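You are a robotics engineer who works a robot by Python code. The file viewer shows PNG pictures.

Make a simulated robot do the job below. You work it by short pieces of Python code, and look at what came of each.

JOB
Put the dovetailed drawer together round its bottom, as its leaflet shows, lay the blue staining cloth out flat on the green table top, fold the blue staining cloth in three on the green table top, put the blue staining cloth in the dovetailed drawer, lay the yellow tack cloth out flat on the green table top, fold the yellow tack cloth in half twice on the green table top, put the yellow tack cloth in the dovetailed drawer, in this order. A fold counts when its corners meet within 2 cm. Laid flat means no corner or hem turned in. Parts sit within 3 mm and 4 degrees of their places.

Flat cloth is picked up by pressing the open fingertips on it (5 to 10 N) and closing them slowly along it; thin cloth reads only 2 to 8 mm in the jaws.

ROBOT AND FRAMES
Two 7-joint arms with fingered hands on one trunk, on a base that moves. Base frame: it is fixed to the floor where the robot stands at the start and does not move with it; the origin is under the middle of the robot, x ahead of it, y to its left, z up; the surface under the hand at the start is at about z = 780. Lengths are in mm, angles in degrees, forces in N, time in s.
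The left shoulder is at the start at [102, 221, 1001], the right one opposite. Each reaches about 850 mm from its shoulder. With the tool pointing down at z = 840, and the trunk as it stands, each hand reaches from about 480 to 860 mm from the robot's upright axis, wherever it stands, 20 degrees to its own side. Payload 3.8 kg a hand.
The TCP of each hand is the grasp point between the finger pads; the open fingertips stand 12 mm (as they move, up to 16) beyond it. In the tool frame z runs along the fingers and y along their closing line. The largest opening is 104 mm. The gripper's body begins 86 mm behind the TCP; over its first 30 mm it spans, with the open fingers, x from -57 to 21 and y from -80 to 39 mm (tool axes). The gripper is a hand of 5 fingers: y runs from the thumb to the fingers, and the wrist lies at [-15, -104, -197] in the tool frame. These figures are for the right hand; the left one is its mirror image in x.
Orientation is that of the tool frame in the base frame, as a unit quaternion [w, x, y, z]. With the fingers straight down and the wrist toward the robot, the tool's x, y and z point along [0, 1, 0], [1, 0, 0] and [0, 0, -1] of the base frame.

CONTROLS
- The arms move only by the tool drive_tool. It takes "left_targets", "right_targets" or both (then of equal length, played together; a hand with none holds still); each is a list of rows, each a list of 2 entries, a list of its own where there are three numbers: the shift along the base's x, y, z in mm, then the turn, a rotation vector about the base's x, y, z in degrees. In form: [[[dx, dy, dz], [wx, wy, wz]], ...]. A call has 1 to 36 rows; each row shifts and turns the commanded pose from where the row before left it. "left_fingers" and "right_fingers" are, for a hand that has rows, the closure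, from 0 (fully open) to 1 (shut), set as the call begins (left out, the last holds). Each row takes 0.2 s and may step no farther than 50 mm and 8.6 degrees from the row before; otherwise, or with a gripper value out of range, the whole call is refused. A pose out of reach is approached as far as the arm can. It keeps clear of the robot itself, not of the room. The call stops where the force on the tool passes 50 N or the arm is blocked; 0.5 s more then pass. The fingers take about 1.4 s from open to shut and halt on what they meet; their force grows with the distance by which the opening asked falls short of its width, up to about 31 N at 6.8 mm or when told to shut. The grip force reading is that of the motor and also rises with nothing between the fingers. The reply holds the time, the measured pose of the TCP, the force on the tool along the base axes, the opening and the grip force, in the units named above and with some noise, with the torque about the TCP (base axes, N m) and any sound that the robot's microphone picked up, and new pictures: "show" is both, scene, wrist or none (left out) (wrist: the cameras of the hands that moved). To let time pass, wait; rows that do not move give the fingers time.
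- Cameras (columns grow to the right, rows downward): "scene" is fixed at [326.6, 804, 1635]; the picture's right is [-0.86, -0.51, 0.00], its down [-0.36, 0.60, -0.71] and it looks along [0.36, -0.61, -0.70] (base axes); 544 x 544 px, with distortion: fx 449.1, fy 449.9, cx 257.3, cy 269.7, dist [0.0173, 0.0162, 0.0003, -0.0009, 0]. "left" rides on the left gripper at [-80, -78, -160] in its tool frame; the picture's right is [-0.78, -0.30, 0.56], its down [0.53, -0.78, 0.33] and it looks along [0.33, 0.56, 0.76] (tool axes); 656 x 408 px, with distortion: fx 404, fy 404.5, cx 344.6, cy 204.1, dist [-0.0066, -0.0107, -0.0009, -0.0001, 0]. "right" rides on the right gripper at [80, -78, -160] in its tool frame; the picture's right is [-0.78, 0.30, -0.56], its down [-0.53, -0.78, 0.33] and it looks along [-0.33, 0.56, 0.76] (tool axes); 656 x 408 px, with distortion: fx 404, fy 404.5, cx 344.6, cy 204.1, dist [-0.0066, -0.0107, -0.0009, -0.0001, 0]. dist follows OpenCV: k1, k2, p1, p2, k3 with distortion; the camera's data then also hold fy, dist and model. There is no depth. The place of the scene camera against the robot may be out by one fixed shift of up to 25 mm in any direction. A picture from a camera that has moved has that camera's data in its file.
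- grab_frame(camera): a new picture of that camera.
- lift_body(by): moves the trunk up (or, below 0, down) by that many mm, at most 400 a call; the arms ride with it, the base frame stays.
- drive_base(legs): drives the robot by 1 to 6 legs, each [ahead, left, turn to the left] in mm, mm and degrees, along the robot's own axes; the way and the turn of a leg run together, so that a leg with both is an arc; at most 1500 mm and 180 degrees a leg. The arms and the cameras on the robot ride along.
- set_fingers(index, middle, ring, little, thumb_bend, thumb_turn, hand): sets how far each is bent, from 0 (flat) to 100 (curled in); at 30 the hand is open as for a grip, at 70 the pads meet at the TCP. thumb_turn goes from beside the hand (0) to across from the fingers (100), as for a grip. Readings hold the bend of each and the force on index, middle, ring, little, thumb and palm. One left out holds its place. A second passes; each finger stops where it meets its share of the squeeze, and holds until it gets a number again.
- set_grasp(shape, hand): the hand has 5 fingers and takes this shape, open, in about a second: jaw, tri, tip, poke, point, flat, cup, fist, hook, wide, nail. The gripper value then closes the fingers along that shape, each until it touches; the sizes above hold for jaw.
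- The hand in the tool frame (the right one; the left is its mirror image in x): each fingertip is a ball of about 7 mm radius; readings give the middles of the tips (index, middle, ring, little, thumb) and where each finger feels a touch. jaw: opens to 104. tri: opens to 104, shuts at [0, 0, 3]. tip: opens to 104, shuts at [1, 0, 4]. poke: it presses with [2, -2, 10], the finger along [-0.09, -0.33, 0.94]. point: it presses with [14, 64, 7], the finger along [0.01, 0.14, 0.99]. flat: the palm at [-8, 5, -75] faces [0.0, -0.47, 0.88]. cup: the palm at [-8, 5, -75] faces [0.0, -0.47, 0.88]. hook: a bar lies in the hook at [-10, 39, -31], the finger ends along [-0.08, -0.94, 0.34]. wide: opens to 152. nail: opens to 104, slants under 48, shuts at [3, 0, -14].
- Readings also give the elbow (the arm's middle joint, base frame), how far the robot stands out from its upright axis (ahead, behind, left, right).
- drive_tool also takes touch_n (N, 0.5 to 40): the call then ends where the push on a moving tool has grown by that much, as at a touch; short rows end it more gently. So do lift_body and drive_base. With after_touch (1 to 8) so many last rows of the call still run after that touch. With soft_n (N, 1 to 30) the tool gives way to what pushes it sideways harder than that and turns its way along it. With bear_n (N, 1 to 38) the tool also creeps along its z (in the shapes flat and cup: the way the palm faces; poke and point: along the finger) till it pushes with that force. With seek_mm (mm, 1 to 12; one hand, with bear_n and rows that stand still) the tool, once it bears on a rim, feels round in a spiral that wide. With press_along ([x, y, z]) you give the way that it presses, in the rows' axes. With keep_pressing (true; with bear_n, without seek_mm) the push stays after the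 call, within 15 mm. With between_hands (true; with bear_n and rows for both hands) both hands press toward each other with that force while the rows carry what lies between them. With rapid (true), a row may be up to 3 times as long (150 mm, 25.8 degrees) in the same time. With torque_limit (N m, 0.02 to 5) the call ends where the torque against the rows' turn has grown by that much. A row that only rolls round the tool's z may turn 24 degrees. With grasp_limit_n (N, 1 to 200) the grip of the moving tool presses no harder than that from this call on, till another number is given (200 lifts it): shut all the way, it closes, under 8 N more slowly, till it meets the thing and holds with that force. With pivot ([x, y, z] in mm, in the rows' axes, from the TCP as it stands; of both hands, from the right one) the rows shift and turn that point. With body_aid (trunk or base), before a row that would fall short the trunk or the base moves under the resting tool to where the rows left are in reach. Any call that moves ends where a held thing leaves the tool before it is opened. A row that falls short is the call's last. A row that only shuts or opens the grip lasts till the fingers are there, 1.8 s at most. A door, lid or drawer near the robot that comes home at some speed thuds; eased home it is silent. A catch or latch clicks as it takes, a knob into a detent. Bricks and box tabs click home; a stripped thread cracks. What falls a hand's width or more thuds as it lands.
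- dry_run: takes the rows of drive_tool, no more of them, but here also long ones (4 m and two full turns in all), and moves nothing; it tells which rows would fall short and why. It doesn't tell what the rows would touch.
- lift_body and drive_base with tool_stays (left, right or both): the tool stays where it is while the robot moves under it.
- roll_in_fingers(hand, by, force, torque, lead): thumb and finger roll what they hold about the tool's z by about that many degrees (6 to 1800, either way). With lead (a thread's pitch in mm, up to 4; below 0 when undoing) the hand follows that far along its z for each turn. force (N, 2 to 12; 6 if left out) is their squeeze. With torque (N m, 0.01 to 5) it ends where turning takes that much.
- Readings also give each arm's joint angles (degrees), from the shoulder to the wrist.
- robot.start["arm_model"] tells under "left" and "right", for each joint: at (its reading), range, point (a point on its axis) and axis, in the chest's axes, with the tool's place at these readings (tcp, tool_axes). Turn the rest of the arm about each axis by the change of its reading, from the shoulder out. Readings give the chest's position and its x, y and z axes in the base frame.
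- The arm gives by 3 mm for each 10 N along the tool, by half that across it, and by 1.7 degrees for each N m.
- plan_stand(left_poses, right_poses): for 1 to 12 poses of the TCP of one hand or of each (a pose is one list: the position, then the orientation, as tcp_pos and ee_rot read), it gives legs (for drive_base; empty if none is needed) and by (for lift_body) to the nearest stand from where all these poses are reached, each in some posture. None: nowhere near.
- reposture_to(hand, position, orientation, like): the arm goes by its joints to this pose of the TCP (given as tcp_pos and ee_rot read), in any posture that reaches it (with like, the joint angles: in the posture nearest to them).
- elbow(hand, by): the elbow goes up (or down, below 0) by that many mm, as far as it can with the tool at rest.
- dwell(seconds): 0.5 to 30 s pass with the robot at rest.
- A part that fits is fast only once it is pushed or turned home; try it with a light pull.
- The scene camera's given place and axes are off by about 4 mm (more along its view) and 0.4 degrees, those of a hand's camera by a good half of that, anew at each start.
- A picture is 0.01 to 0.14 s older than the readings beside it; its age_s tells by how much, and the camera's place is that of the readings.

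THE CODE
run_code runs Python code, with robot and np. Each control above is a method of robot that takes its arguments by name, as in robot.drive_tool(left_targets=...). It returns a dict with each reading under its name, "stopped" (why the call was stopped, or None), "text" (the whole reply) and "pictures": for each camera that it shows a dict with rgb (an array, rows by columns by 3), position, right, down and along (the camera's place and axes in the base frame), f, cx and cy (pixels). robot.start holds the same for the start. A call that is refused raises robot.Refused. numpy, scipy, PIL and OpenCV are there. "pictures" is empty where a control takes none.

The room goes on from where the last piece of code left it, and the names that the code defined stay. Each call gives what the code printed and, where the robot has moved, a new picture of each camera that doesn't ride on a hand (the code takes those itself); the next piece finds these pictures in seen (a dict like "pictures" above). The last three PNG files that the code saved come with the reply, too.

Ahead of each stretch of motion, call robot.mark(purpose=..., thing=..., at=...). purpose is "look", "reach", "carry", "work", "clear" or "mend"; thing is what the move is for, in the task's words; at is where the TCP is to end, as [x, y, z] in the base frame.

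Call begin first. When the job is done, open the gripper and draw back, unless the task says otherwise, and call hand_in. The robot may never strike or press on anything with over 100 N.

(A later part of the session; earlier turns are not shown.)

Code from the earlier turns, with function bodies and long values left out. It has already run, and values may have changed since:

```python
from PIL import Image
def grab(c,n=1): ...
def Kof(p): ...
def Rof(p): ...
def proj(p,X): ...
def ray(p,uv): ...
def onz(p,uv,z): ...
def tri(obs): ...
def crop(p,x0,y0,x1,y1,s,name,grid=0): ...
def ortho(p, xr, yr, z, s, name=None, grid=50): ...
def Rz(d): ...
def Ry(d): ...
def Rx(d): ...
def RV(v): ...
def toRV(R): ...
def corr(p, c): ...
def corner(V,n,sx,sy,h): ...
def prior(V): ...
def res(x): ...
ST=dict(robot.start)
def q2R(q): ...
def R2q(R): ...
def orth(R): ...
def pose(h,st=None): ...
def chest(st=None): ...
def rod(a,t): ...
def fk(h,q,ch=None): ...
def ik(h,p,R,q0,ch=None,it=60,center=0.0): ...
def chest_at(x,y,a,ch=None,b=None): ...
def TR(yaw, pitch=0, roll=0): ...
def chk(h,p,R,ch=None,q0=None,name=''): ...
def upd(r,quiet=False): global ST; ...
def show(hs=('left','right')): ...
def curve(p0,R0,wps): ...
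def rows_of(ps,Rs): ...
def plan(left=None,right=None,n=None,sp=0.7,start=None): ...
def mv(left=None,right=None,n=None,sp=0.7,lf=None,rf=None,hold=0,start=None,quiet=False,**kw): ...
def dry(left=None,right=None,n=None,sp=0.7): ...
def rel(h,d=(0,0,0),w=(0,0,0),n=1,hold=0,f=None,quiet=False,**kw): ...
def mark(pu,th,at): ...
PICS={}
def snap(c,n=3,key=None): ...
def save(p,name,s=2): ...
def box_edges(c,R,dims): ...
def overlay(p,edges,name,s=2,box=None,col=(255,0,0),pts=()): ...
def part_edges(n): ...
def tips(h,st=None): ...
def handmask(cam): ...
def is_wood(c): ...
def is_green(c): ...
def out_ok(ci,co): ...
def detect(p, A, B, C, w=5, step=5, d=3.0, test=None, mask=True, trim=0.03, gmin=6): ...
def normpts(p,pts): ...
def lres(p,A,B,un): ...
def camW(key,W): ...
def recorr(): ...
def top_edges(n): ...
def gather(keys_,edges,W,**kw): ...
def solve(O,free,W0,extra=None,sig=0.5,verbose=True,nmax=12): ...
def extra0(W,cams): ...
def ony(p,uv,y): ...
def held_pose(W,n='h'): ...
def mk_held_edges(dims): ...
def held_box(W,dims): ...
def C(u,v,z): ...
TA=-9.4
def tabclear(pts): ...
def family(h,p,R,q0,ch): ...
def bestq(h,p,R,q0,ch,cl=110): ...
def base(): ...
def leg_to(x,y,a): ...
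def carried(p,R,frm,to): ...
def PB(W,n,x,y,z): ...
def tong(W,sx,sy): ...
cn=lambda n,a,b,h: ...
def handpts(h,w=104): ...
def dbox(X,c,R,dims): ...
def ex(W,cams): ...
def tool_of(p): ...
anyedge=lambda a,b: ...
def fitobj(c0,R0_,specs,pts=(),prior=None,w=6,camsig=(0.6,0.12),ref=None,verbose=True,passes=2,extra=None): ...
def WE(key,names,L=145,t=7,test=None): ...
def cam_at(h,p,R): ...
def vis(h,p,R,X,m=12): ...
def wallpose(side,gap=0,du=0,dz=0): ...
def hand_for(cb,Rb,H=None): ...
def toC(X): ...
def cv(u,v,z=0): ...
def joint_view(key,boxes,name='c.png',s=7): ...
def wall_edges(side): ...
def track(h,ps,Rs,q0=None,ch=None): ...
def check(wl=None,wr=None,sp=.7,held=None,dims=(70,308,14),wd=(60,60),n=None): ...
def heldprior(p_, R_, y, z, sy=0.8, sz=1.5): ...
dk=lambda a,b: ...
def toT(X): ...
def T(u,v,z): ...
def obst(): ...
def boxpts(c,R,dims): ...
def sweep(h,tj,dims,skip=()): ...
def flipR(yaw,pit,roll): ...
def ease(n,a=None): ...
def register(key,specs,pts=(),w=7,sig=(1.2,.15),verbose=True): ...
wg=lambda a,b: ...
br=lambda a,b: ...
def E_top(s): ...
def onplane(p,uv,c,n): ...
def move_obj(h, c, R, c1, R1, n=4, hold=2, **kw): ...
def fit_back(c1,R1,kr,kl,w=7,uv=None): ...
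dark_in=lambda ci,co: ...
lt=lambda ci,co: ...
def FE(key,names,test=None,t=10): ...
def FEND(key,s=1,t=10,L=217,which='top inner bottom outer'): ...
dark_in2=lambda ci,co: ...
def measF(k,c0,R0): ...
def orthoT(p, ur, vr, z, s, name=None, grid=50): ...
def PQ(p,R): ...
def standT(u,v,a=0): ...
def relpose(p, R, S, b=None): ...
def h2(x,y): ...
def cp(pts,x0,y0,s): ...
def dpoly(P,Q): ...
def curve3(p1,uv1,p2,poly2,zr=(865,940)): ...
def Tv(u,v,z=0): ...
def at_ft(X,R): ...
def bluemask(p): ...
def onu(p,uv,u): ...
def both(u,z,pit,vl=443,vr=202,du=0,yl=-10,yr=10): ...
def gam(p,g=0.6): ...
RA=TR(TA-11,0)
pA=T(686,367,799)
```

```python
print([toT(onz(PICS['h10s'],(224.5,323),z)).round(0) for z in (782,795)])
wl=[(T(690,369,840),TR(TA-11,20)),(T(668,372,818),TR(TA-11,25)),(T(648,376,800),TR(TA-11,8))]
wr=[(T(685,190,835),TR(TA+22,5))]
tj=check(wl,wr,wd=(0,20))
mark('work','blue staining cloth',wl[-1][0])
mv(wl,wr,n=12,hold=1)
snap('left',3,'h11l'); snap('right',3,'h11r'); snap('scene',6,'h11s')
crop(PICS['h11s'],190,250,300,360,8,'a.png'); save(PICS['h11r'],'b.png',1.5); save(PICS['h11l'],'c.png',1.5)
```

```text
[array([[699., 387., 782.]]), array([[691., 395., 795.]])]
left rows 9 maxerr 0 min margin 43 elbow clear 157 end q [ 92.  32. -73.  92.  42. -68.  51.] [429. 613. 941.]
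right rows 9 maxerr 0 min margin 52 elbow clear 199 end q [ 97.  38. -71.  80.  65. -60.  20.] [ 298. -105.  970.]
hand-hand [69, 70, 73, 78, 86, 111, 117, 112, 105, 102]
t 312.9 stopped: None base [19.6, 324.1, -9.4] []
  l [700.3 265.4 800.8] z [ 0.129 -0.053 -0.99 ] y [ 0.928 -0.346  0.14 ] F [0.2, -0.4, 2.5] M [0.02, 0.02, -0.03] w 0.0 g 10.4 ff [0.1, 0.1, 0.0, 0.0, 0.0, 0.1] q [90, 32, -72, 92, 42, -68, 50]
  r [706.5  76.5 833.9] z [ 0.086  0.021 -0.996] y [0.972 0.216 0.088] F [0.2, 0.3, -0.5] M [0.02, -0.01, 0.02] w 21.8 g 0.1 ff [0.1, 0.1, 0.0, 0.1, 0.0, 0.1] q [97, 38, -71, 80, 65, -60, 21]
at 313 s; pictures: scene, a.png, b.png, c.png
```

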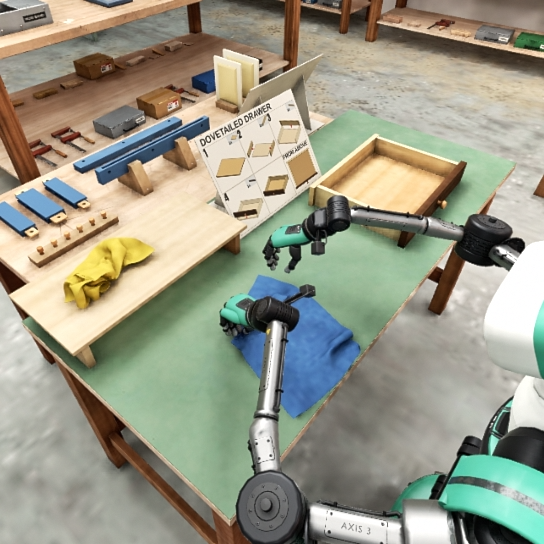

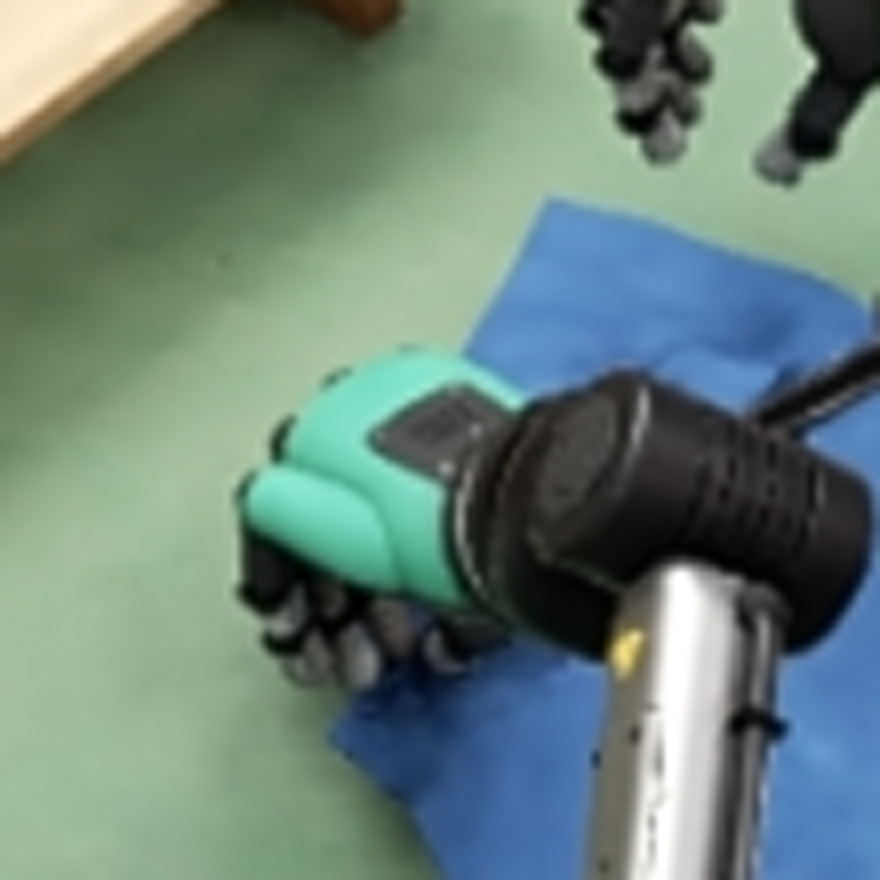

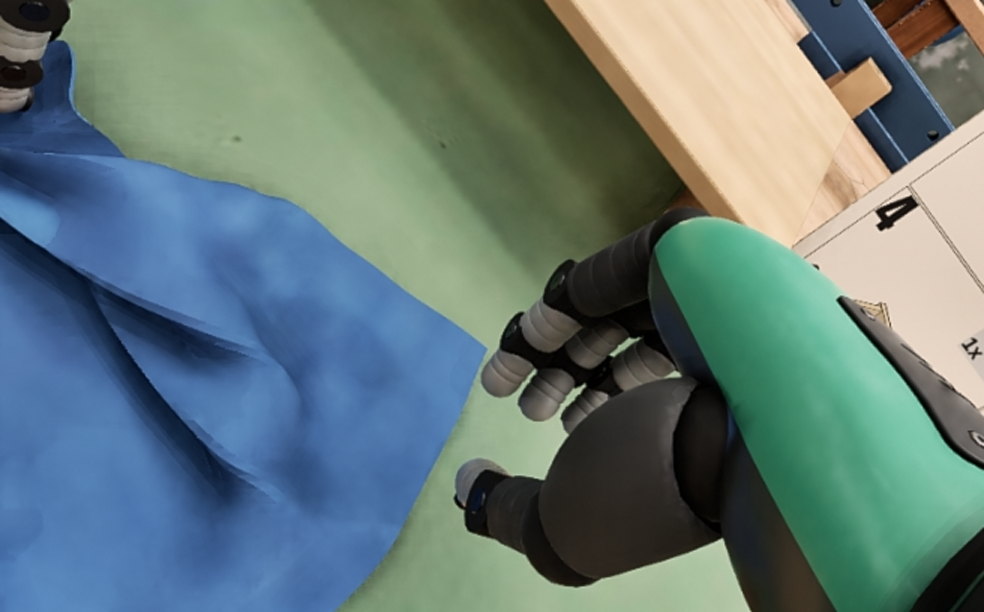

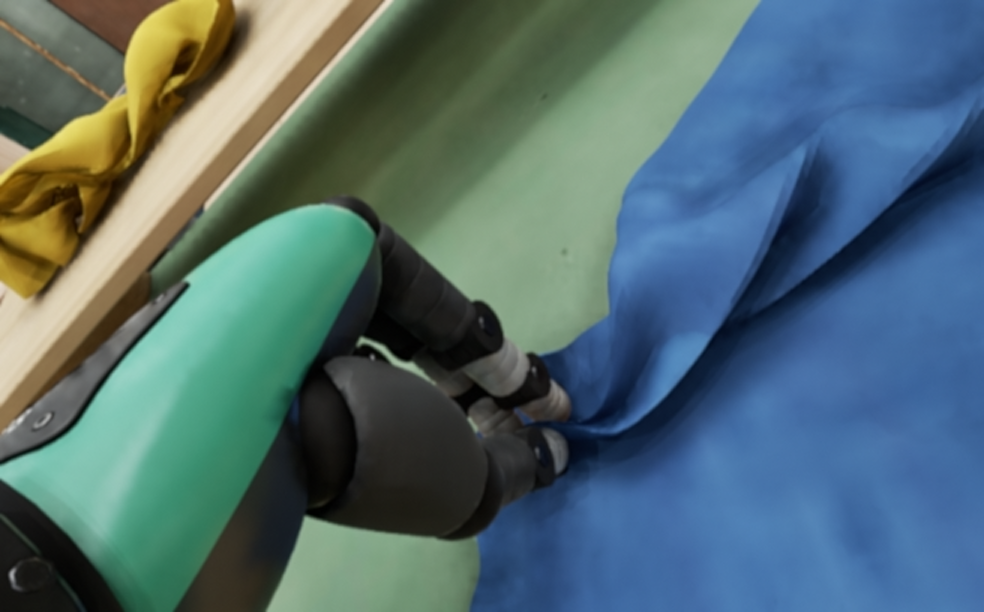

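```python
snap('right',10,'h11r'); snap('scene',16,'h11s')
crop(gam(PICS['h11r'],.7),0,0,150,150,7,'a.png',20); orthoT(PICS['h11r'],(560,760),(180,420),784,4,'b.png',10); orthoT(gam(PICS['h11s'],.8),(360,800),(140,480),783,2.2,'c.png'); print(toT(tips('left')).round(0))
```

```text
[[650. 369. 797.]
 [653. 386. 797.]
 [651. 404. 800.]
 [656. 417. 813.]
 [639. 378. 795.]]
at 313 s; pictures: a.png, b.png, c.png
```

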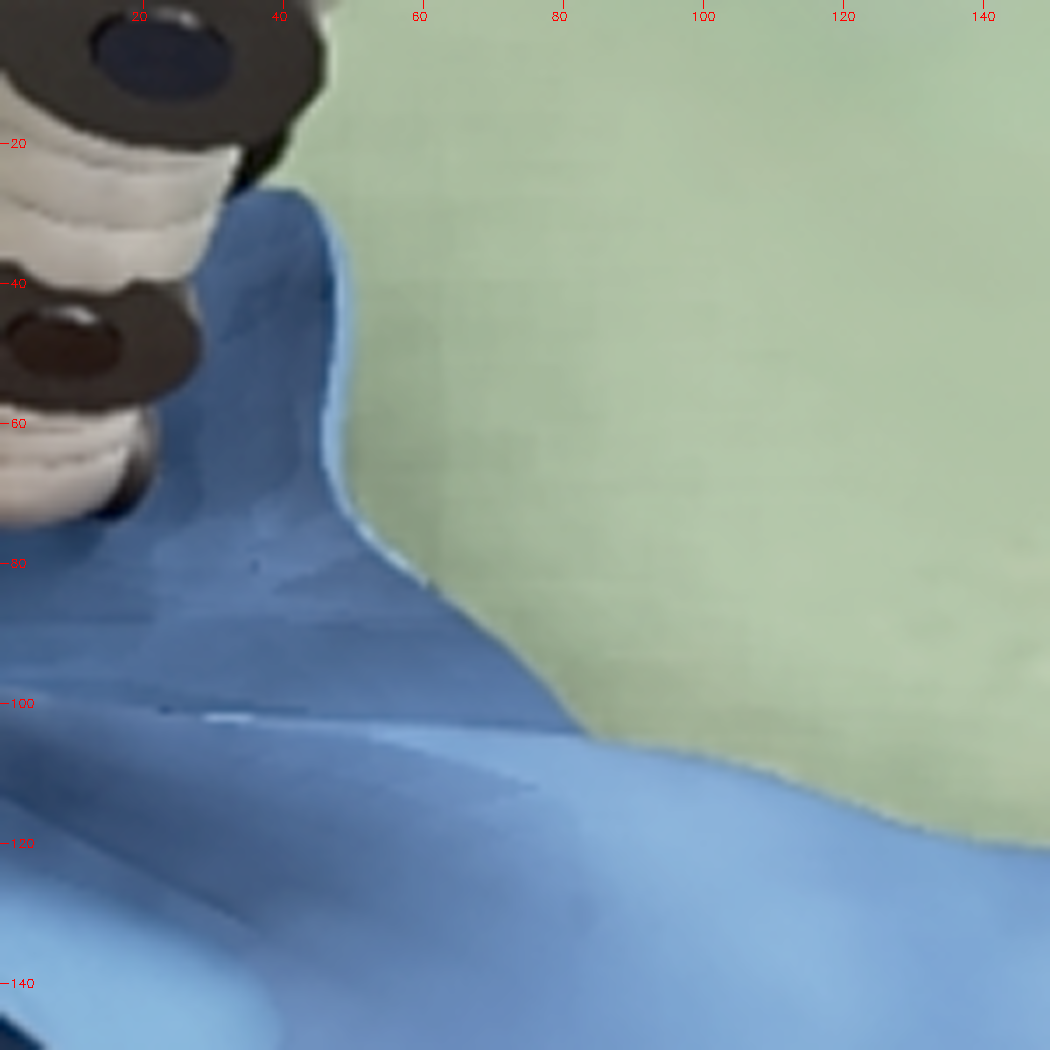

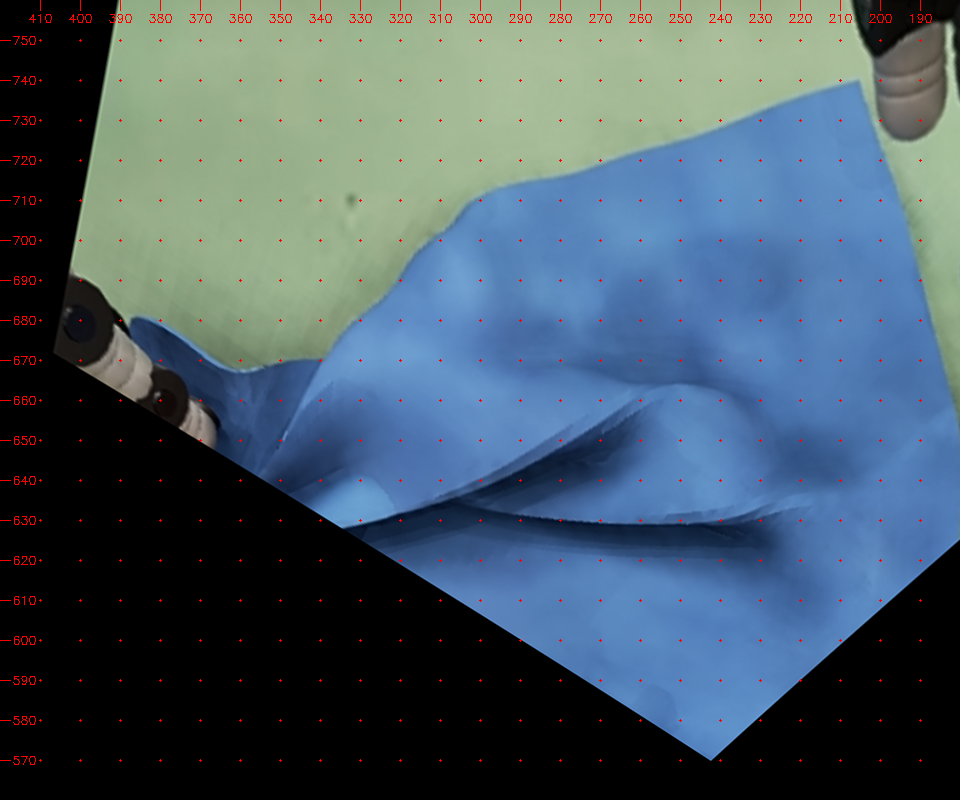

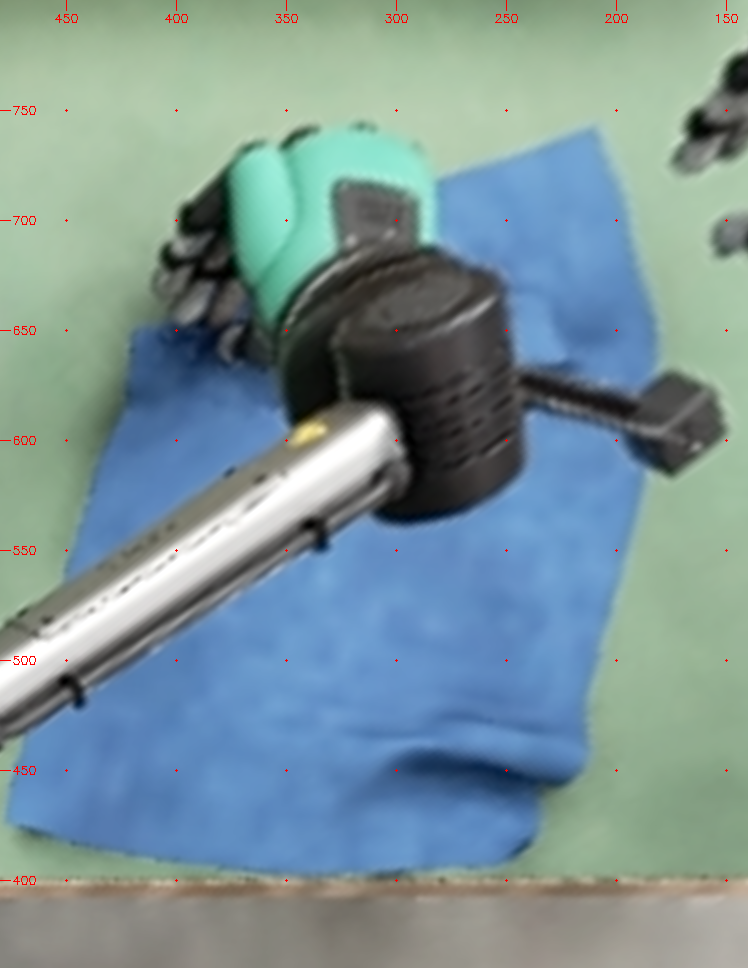

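```python
mark('clear','blue staining cloth',T(640,430,850))
rel('left',(0,0,2),n=2,f=0.72,quiet=True)
mv([(T(646,382,830),TR(TA-11,5)),(T(640,435,848),TR(TA-14,3))],n=6,hold=1)
snap('left',6,'h12l'); snap('right',6,'h12r'); snap('scene',10,'h12s')
crop(gam(PICS['h12l'],.8),330,40,656,408,3,'a.png',20); crop(gam(PICS['h12r'],.8),0,0,260,260,4,'b.png',20); orthoT(gam(PICS['h12l'],.8),(560,760),(260,460),784,5,'c.png',10)
```

```text
t 315.6 stopped: None base [19.6, 324.1, -9.4] []
  l [703.  325.5 847.3] z [ 0.05  -0.017 -0.999] y [ 0.92  -0.389  0.053] F [0.1, 0.2, 1.1] M [0.0, 0.03, -0.02] w 30.4 g 0.0 ff [0.0, 0.1, 0.1, 0.0, 0.0, 0.0] q [95, 39, -65, 94, 55, -74, 38]
at 316 s; pictures: scene, a.png, b.png, c.png
```

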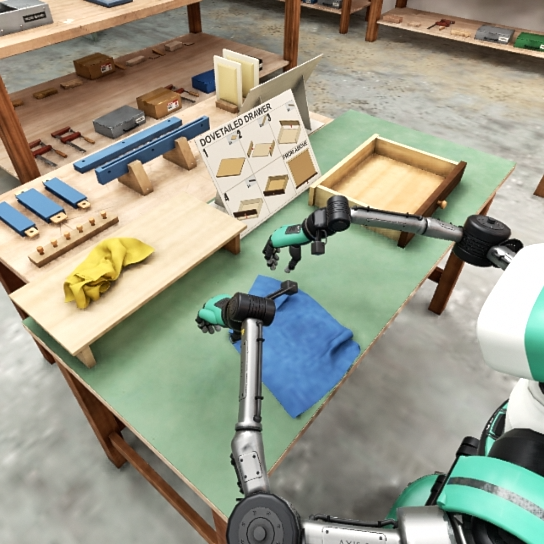

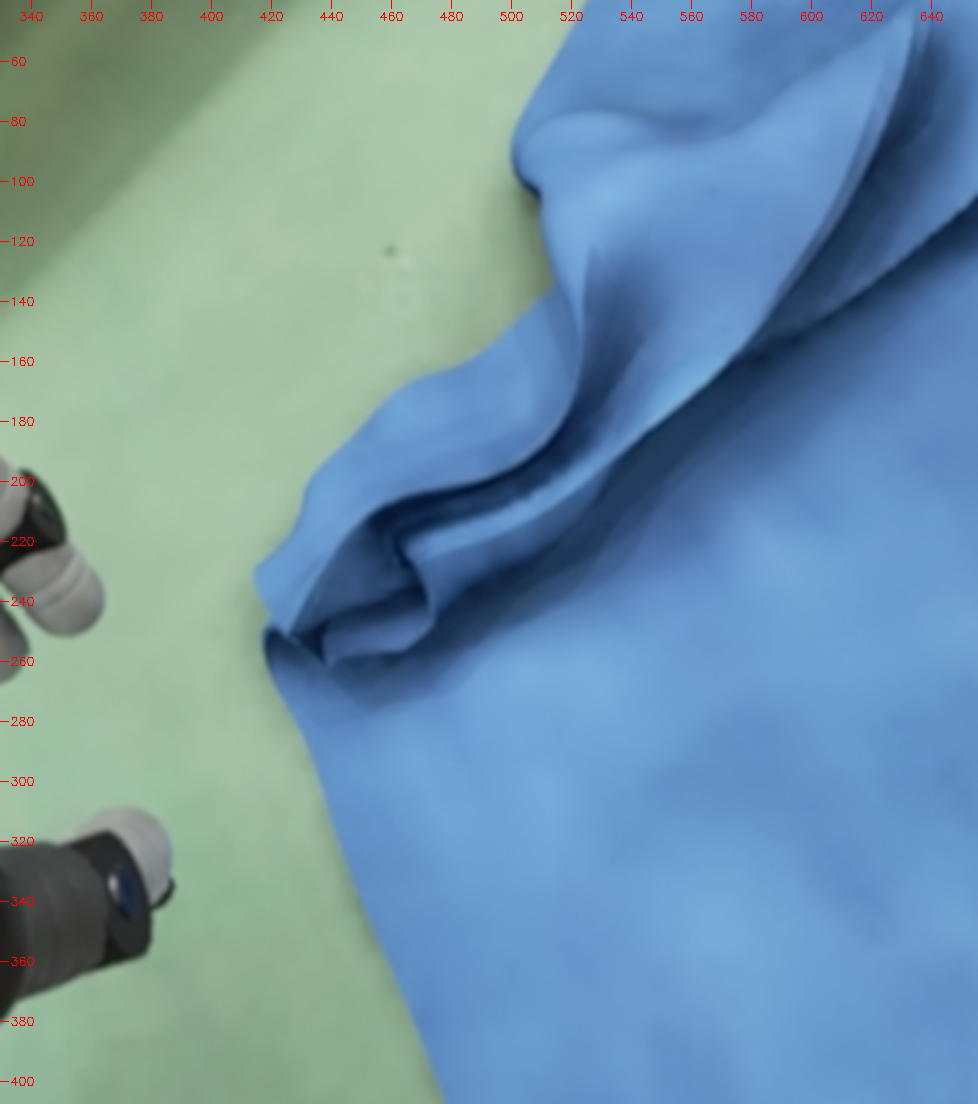

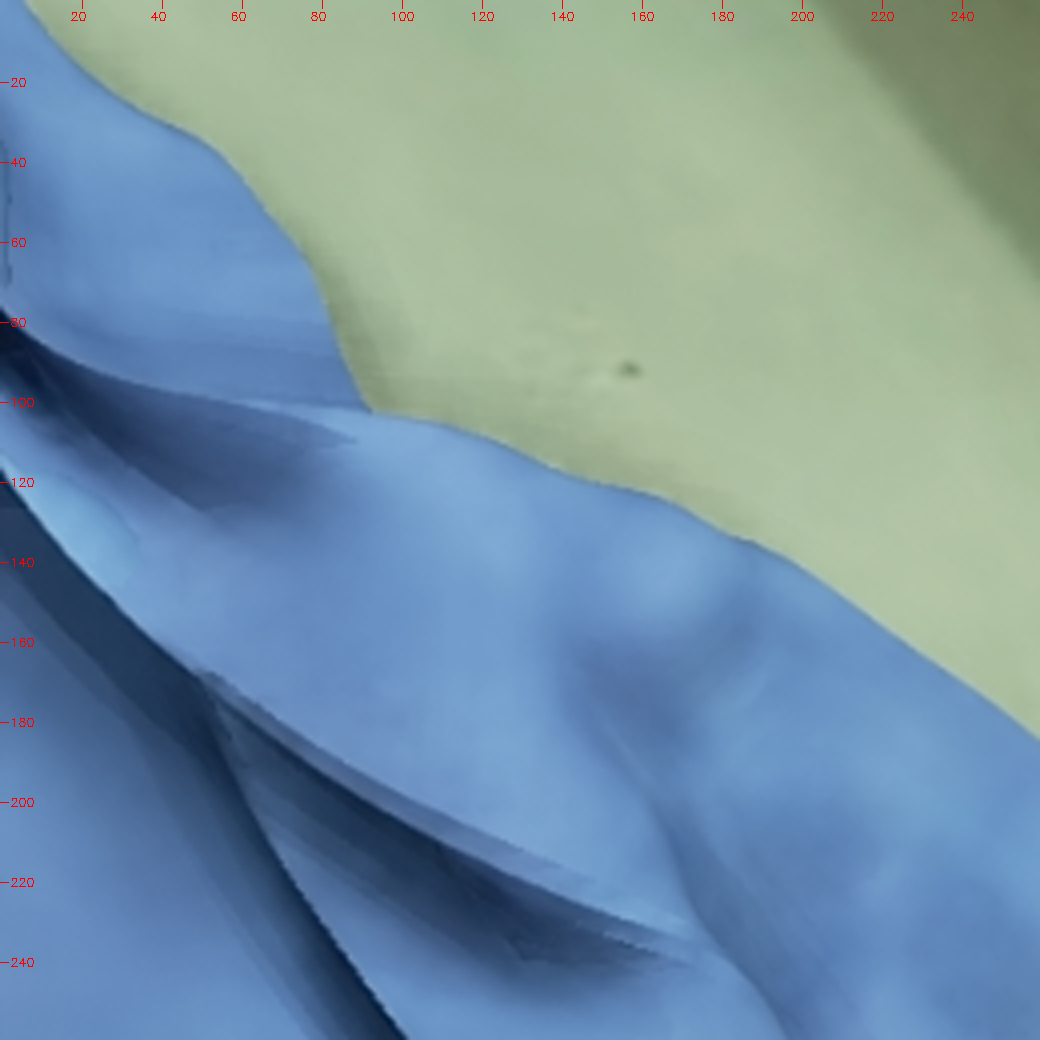

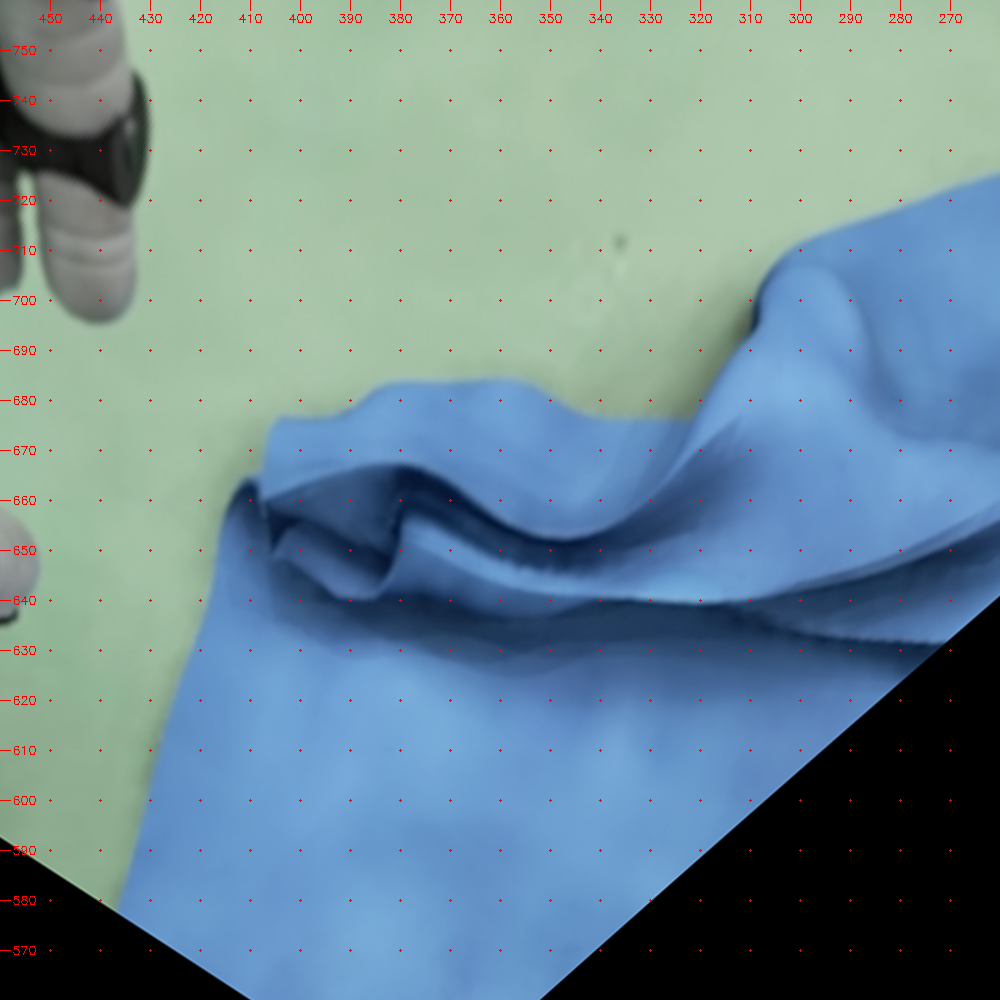

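```python
th=np.array([0,-10.5,3.])
RL_=TR(TA-12,35); RR_=TR(TA+20,35)
pl1=T(672,393,800)-RL_@th; pr1=T(720,222,796)-RR_@th
wl=[(pl1+Tv(0,8,25),TR(TA-13,25)),(pl1,RL_)]; wr=[(pr1+Tv(-5,-5,20),TR(TA+21,25)),(pr1,RR_)]
tj=check(wl,wr,wd=(5,5)); r=dry(wl+[(pl1+Tv(125,40,-10),RL_)],wr+[(pr1+Tv(55,2,-6),RR_)])
if 'every row is in reach' in r['text']:
    mark('reach','blue staining cloth',pl1)
    mv(wl,wr,n=9,lf=0.95,rf=0.95,hold=0)
    mark('work','blue staining cloth',pl1+Tv(125,40,-10))
    Z=[[0,0,0],[0,0,0]]
    upd(robot.drive_tool(left_targets=[[[0,0,-4],[0,0,0]]]*2+[Z]*3,right_targets=[[[0,0,-2.5],[0,0,0]]]*2+[Z]*3,bear_n=3,press_along=[0,0,-1]))
    print(toT(tips('left')).round(0),toT(tips('right')).round(0))
    snap('left',2,'h13l'); snap('right',2,'h13r')
    save(PICS['h13l'],'a.png',1.5); save(PICS['h13r'],'b.png',1.5)
```

```text
left rows 7 maxerr 0 min margin 41 elbow clear 116 end q [ 79.  39. -68. 102.   7. -51.  66.] [398. 651. 887.]
right rows 7 maxerr 0 min margin 54 elbow clear 119 end q [ 80.  39. -66.  88.  22. -32.  49.] [ 273. -109.  895.]
hand-hand [152, 146, 133, 124, 117, 113, 109, 108]
12 rows; every row is in reach
left fingertips at the last pose, as now bent (base frame): [[880.0, 280.0, 808.0], [886.0, 296.0, 808.0], [890.0, 312.0, 811.0], [891.0, 328.0, 822.0], [848.0, 299.0, 783.0]]
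right fingertips at the last pose, as now bent (base frame): [[824.0, 104.0, 806.0], [826.0, 87.0, 805.0], [828.0, 71.0, 809.0], [826.0, 55.0, 820.0], [796.0, 93.0, 786.0]]
t 318.5 stopped: None base [19.6, 324.1, -9.4] []
  l [733.6 273.2 809.7] z [ 0.53  -0.207 -0.822] y [ 0.763 -0.305  0.57 ] F [0.0, 0.3, 0.7] M [-0.01, 0.02, -0.04] w 5.2 g 0.0 ff [0.0, 0.0, 0.1, 0.1, 0.1, 0.0] q [79, 39, -69, 102, 8, -50, 65]
  r [754.  101.8 803.8] z [ 0.564  0.108 -0.819] y [0.804 0.154 0.574] F [-0.3, -0.2, 0.2] M [0.02, -0.02, -0.02] w 4.9 g 0.0 ff [0.0, 0.1, 0.1, 0.1, 0.1, 0.0] q [79, 39, -64, 88, 23, -32, 47]
t 320.0 stopped: None base [19.6, 324.1, -9.4] []
  l [732.6 273.1 798.5] z [ 0.528 -0.212 -0.822] y [ 0.762 -0.307  0.569] F [-0.9, -1.3, 2.6] M [-0.02, 0.0, 0.0] w 6.2 g 0.0 ff [0.1, 0.1, 0.0, 0.0, 0.0, 0.0] q [78, 39, -69, 101, 6, -50, 66]
  r [754.2 103.  797.8] z [ 0.567  0.107 -0.817] y [0.803 0.152 0.577] F [0.1, -0.8, 2.3] M [0.0, 0.0, 0.01] w 4.8 g 0.1 ff [0.0, 0.1, 0.0, 0.0, 0.1, 0.0] q [78, 39, -64, 88, 22, -31, 47]
[[688. 381. 801.]
 [691. 398. 800.]
 [692. 414. 804.]
 [691. 431. 816.]
 [672. 390. 792.]] [[735. 234. 800.]
 [741. 218. 799.]
 [745. 203. 804.]
 [746. 185. 815.]
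 [722. 224. 790.]]
at 320 s; pictures: scene, a.png, b.png
```

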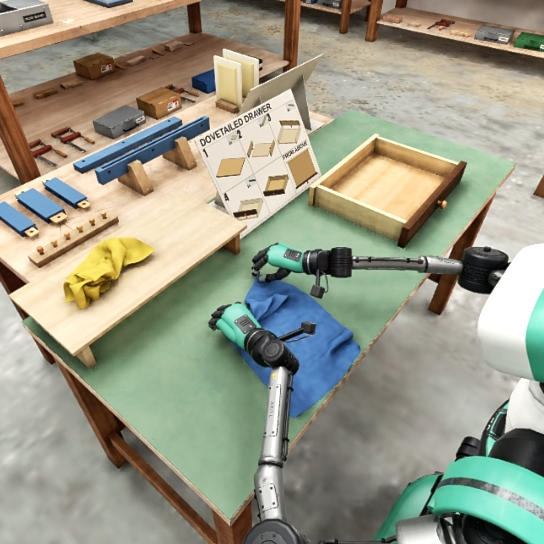

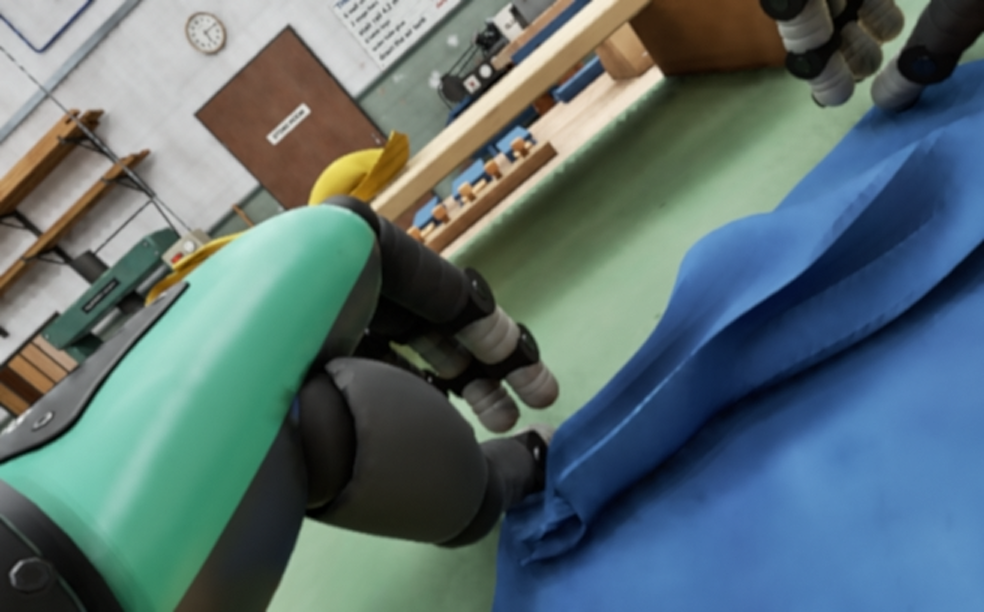

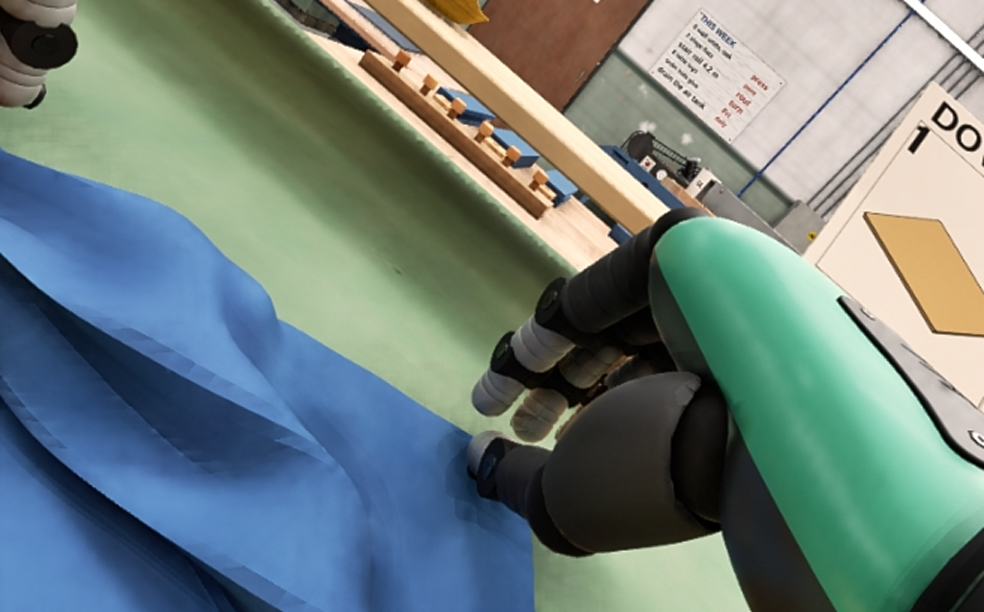

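```python
def drag(dl=None,dr=None,n=8,N=3,hold=0,wl=(0,0,0),wr=(0,0,0),**kw):
    e=np.diff(ease(n)); Z=[[0,0,0],[0,0,0]]; a={}
    for h,d,w in(('left',dl,wl),('right',dr,wr)):
        if d is not None: a[h+'_targets']=[[(Tv(*d)*x).tolist(),(np.array(w,float)*x).tolist()] for x in e]+[Z]*hold
    r=upd(robot.drive_tool(**a,bear_n=N,press_along=[0,0,-1],**kw),True); show([k.split('_')[0] for k in a]); return r
drag((85,24),(40,0),n=10,N=3.5)
print(toT(tips('left')).round(0)[4],toT(tips('right')).round(0)[4])
snap('left',2,'h14l'); snap('right',2,'h14r'); snap('scene',8,'h14s')
save(PICS['h14l'],'a.png',1.5); save(PICS['h14r'],'b.png',1.5); orthoT(PICS['h14s'],(360,840),(140,520),783,2,'c.png')
```

```text
t 322.6 stopped: None base [19.6, 324.1, -9.4] []
  l [818.2 283.2 799.4] z [ 0.53  -0.211 -0.822] y [ 0.762 -0.308  0.57 ] F [-0.3, -0.9, 4.1] M [-0.01, 0.04, -0.03] w 5.2 g 0.0 ff [0.0, 0.0, 0.0, 0.0, 0.0, 0.0] q [83, 32, -68, 79, 14, -37, 58]
  r [792.6  95.7 800.3] z [ 0.565  0.109 -0.818] y [0.803 0.153 0.575] F [-0.2, 0.5, 2.5] M [-0.01, 0.03, -0.01] w 5.2 g 0.0 ff [0.0, 0.0, 0.0, 0.0, 0.0, 0.0] q [83, 33, -67, 75, 28, -26, 41]
[754. 414. 791.] [760. 220. 791.]
at 323 s; pictures: scene, a.png, b.png, c.png
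```

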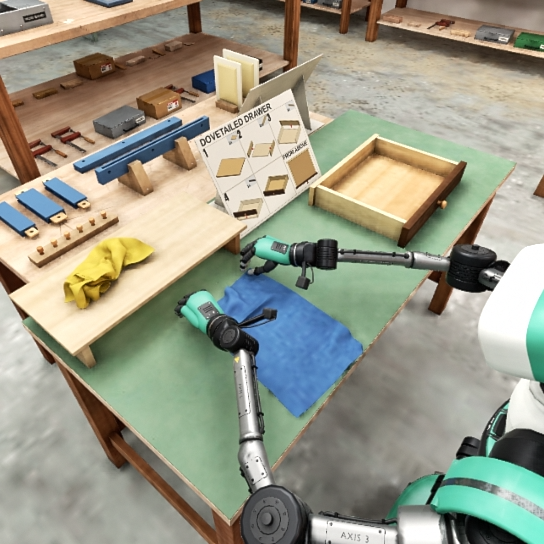

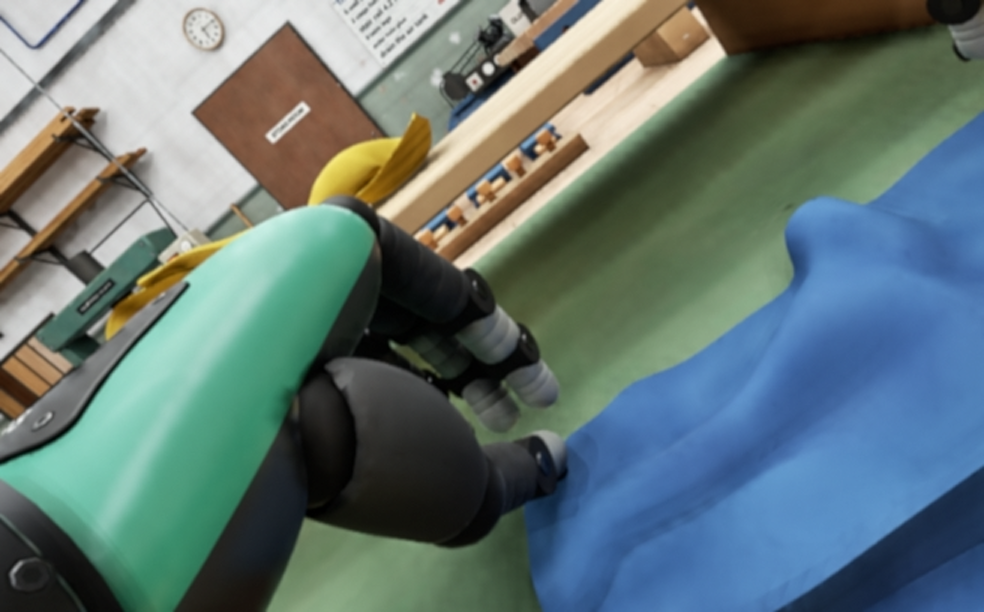

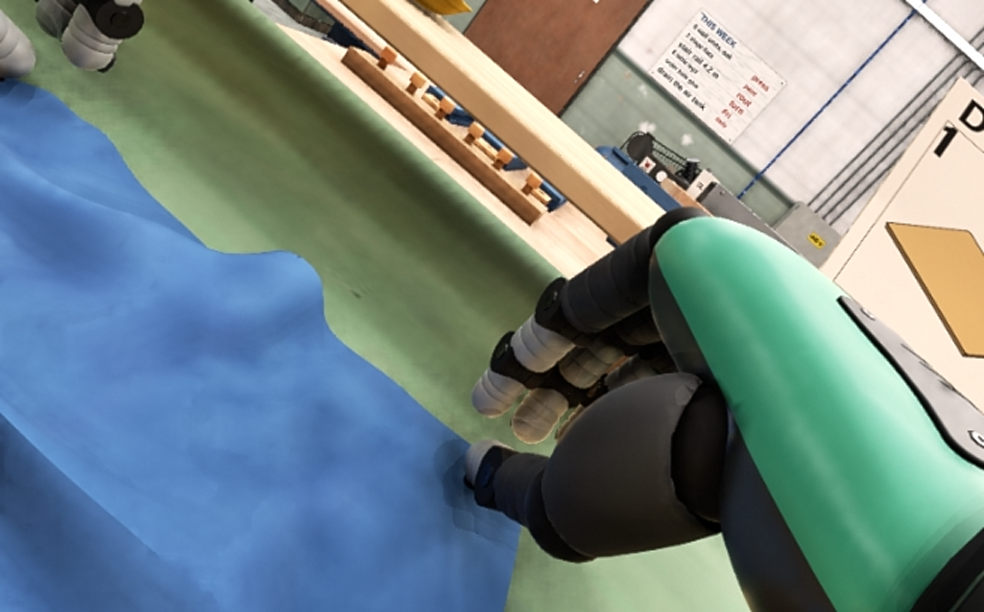

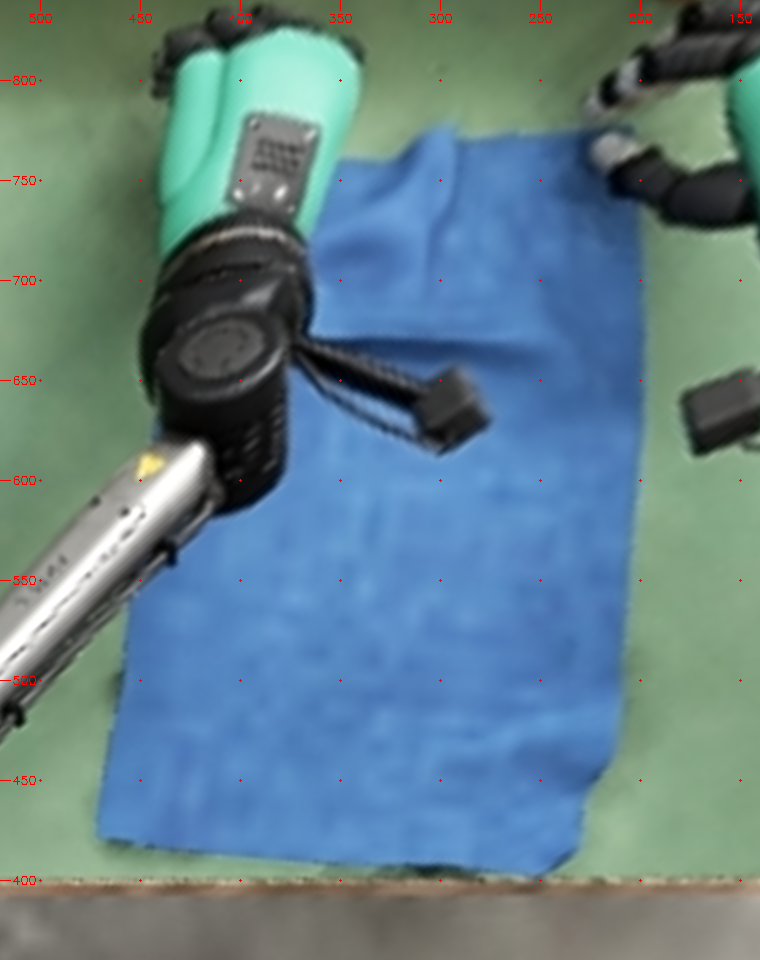

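```python
drag((42,21),(24,-4),n=7,N=3.5)
print(toT(tips('left')).round(0)[4],toT(tips('right')).round(0)[4])
snap('left',2,'h15l'); snap('right',2,'h15r'); snap('scene',8,'h15s')
save(PICS['h15l'],'a.png',1.5); save(PICS['h15r'],'b.png',1.5); orthoT(PICS['h15s'],(360,840),(140,520),783,2,'c.png')
```

```text
t 324.5 stopped: None base [19.6, 324.1, -9.4] []
  l [861.9 297.4 799. ] z [ 0.528 -0.212 -0.822] y [ 0.762 -0.307  0.569] F [-0.7, -0.3, 4.1] M [-0.03, 0.0, -0.01] w 5.5 g 0.1 ff [0.0, 0.0, 0.1, 0.1, 0.0, 0.0] q [87, 27, -70, 65, 21, -28, 51]
  r [815.3  88.9 797.5] z [ 0.565  0.109 -0.818] y [0.803 0.153 0.575] F [-0.4, 0.9, 3.1] M [0.02, 0.02, 0.02] w 5.4 g 0.1 ff [0.0, 0.0, 0.1, 0.0, 0.1, 0.0] q [86, 30, -70, 66, 34, -22, 37]
[795. 434. 791.] [784. 219. 789.]
at 325 s; pictures: scene, a.png, b.png, c.png
```

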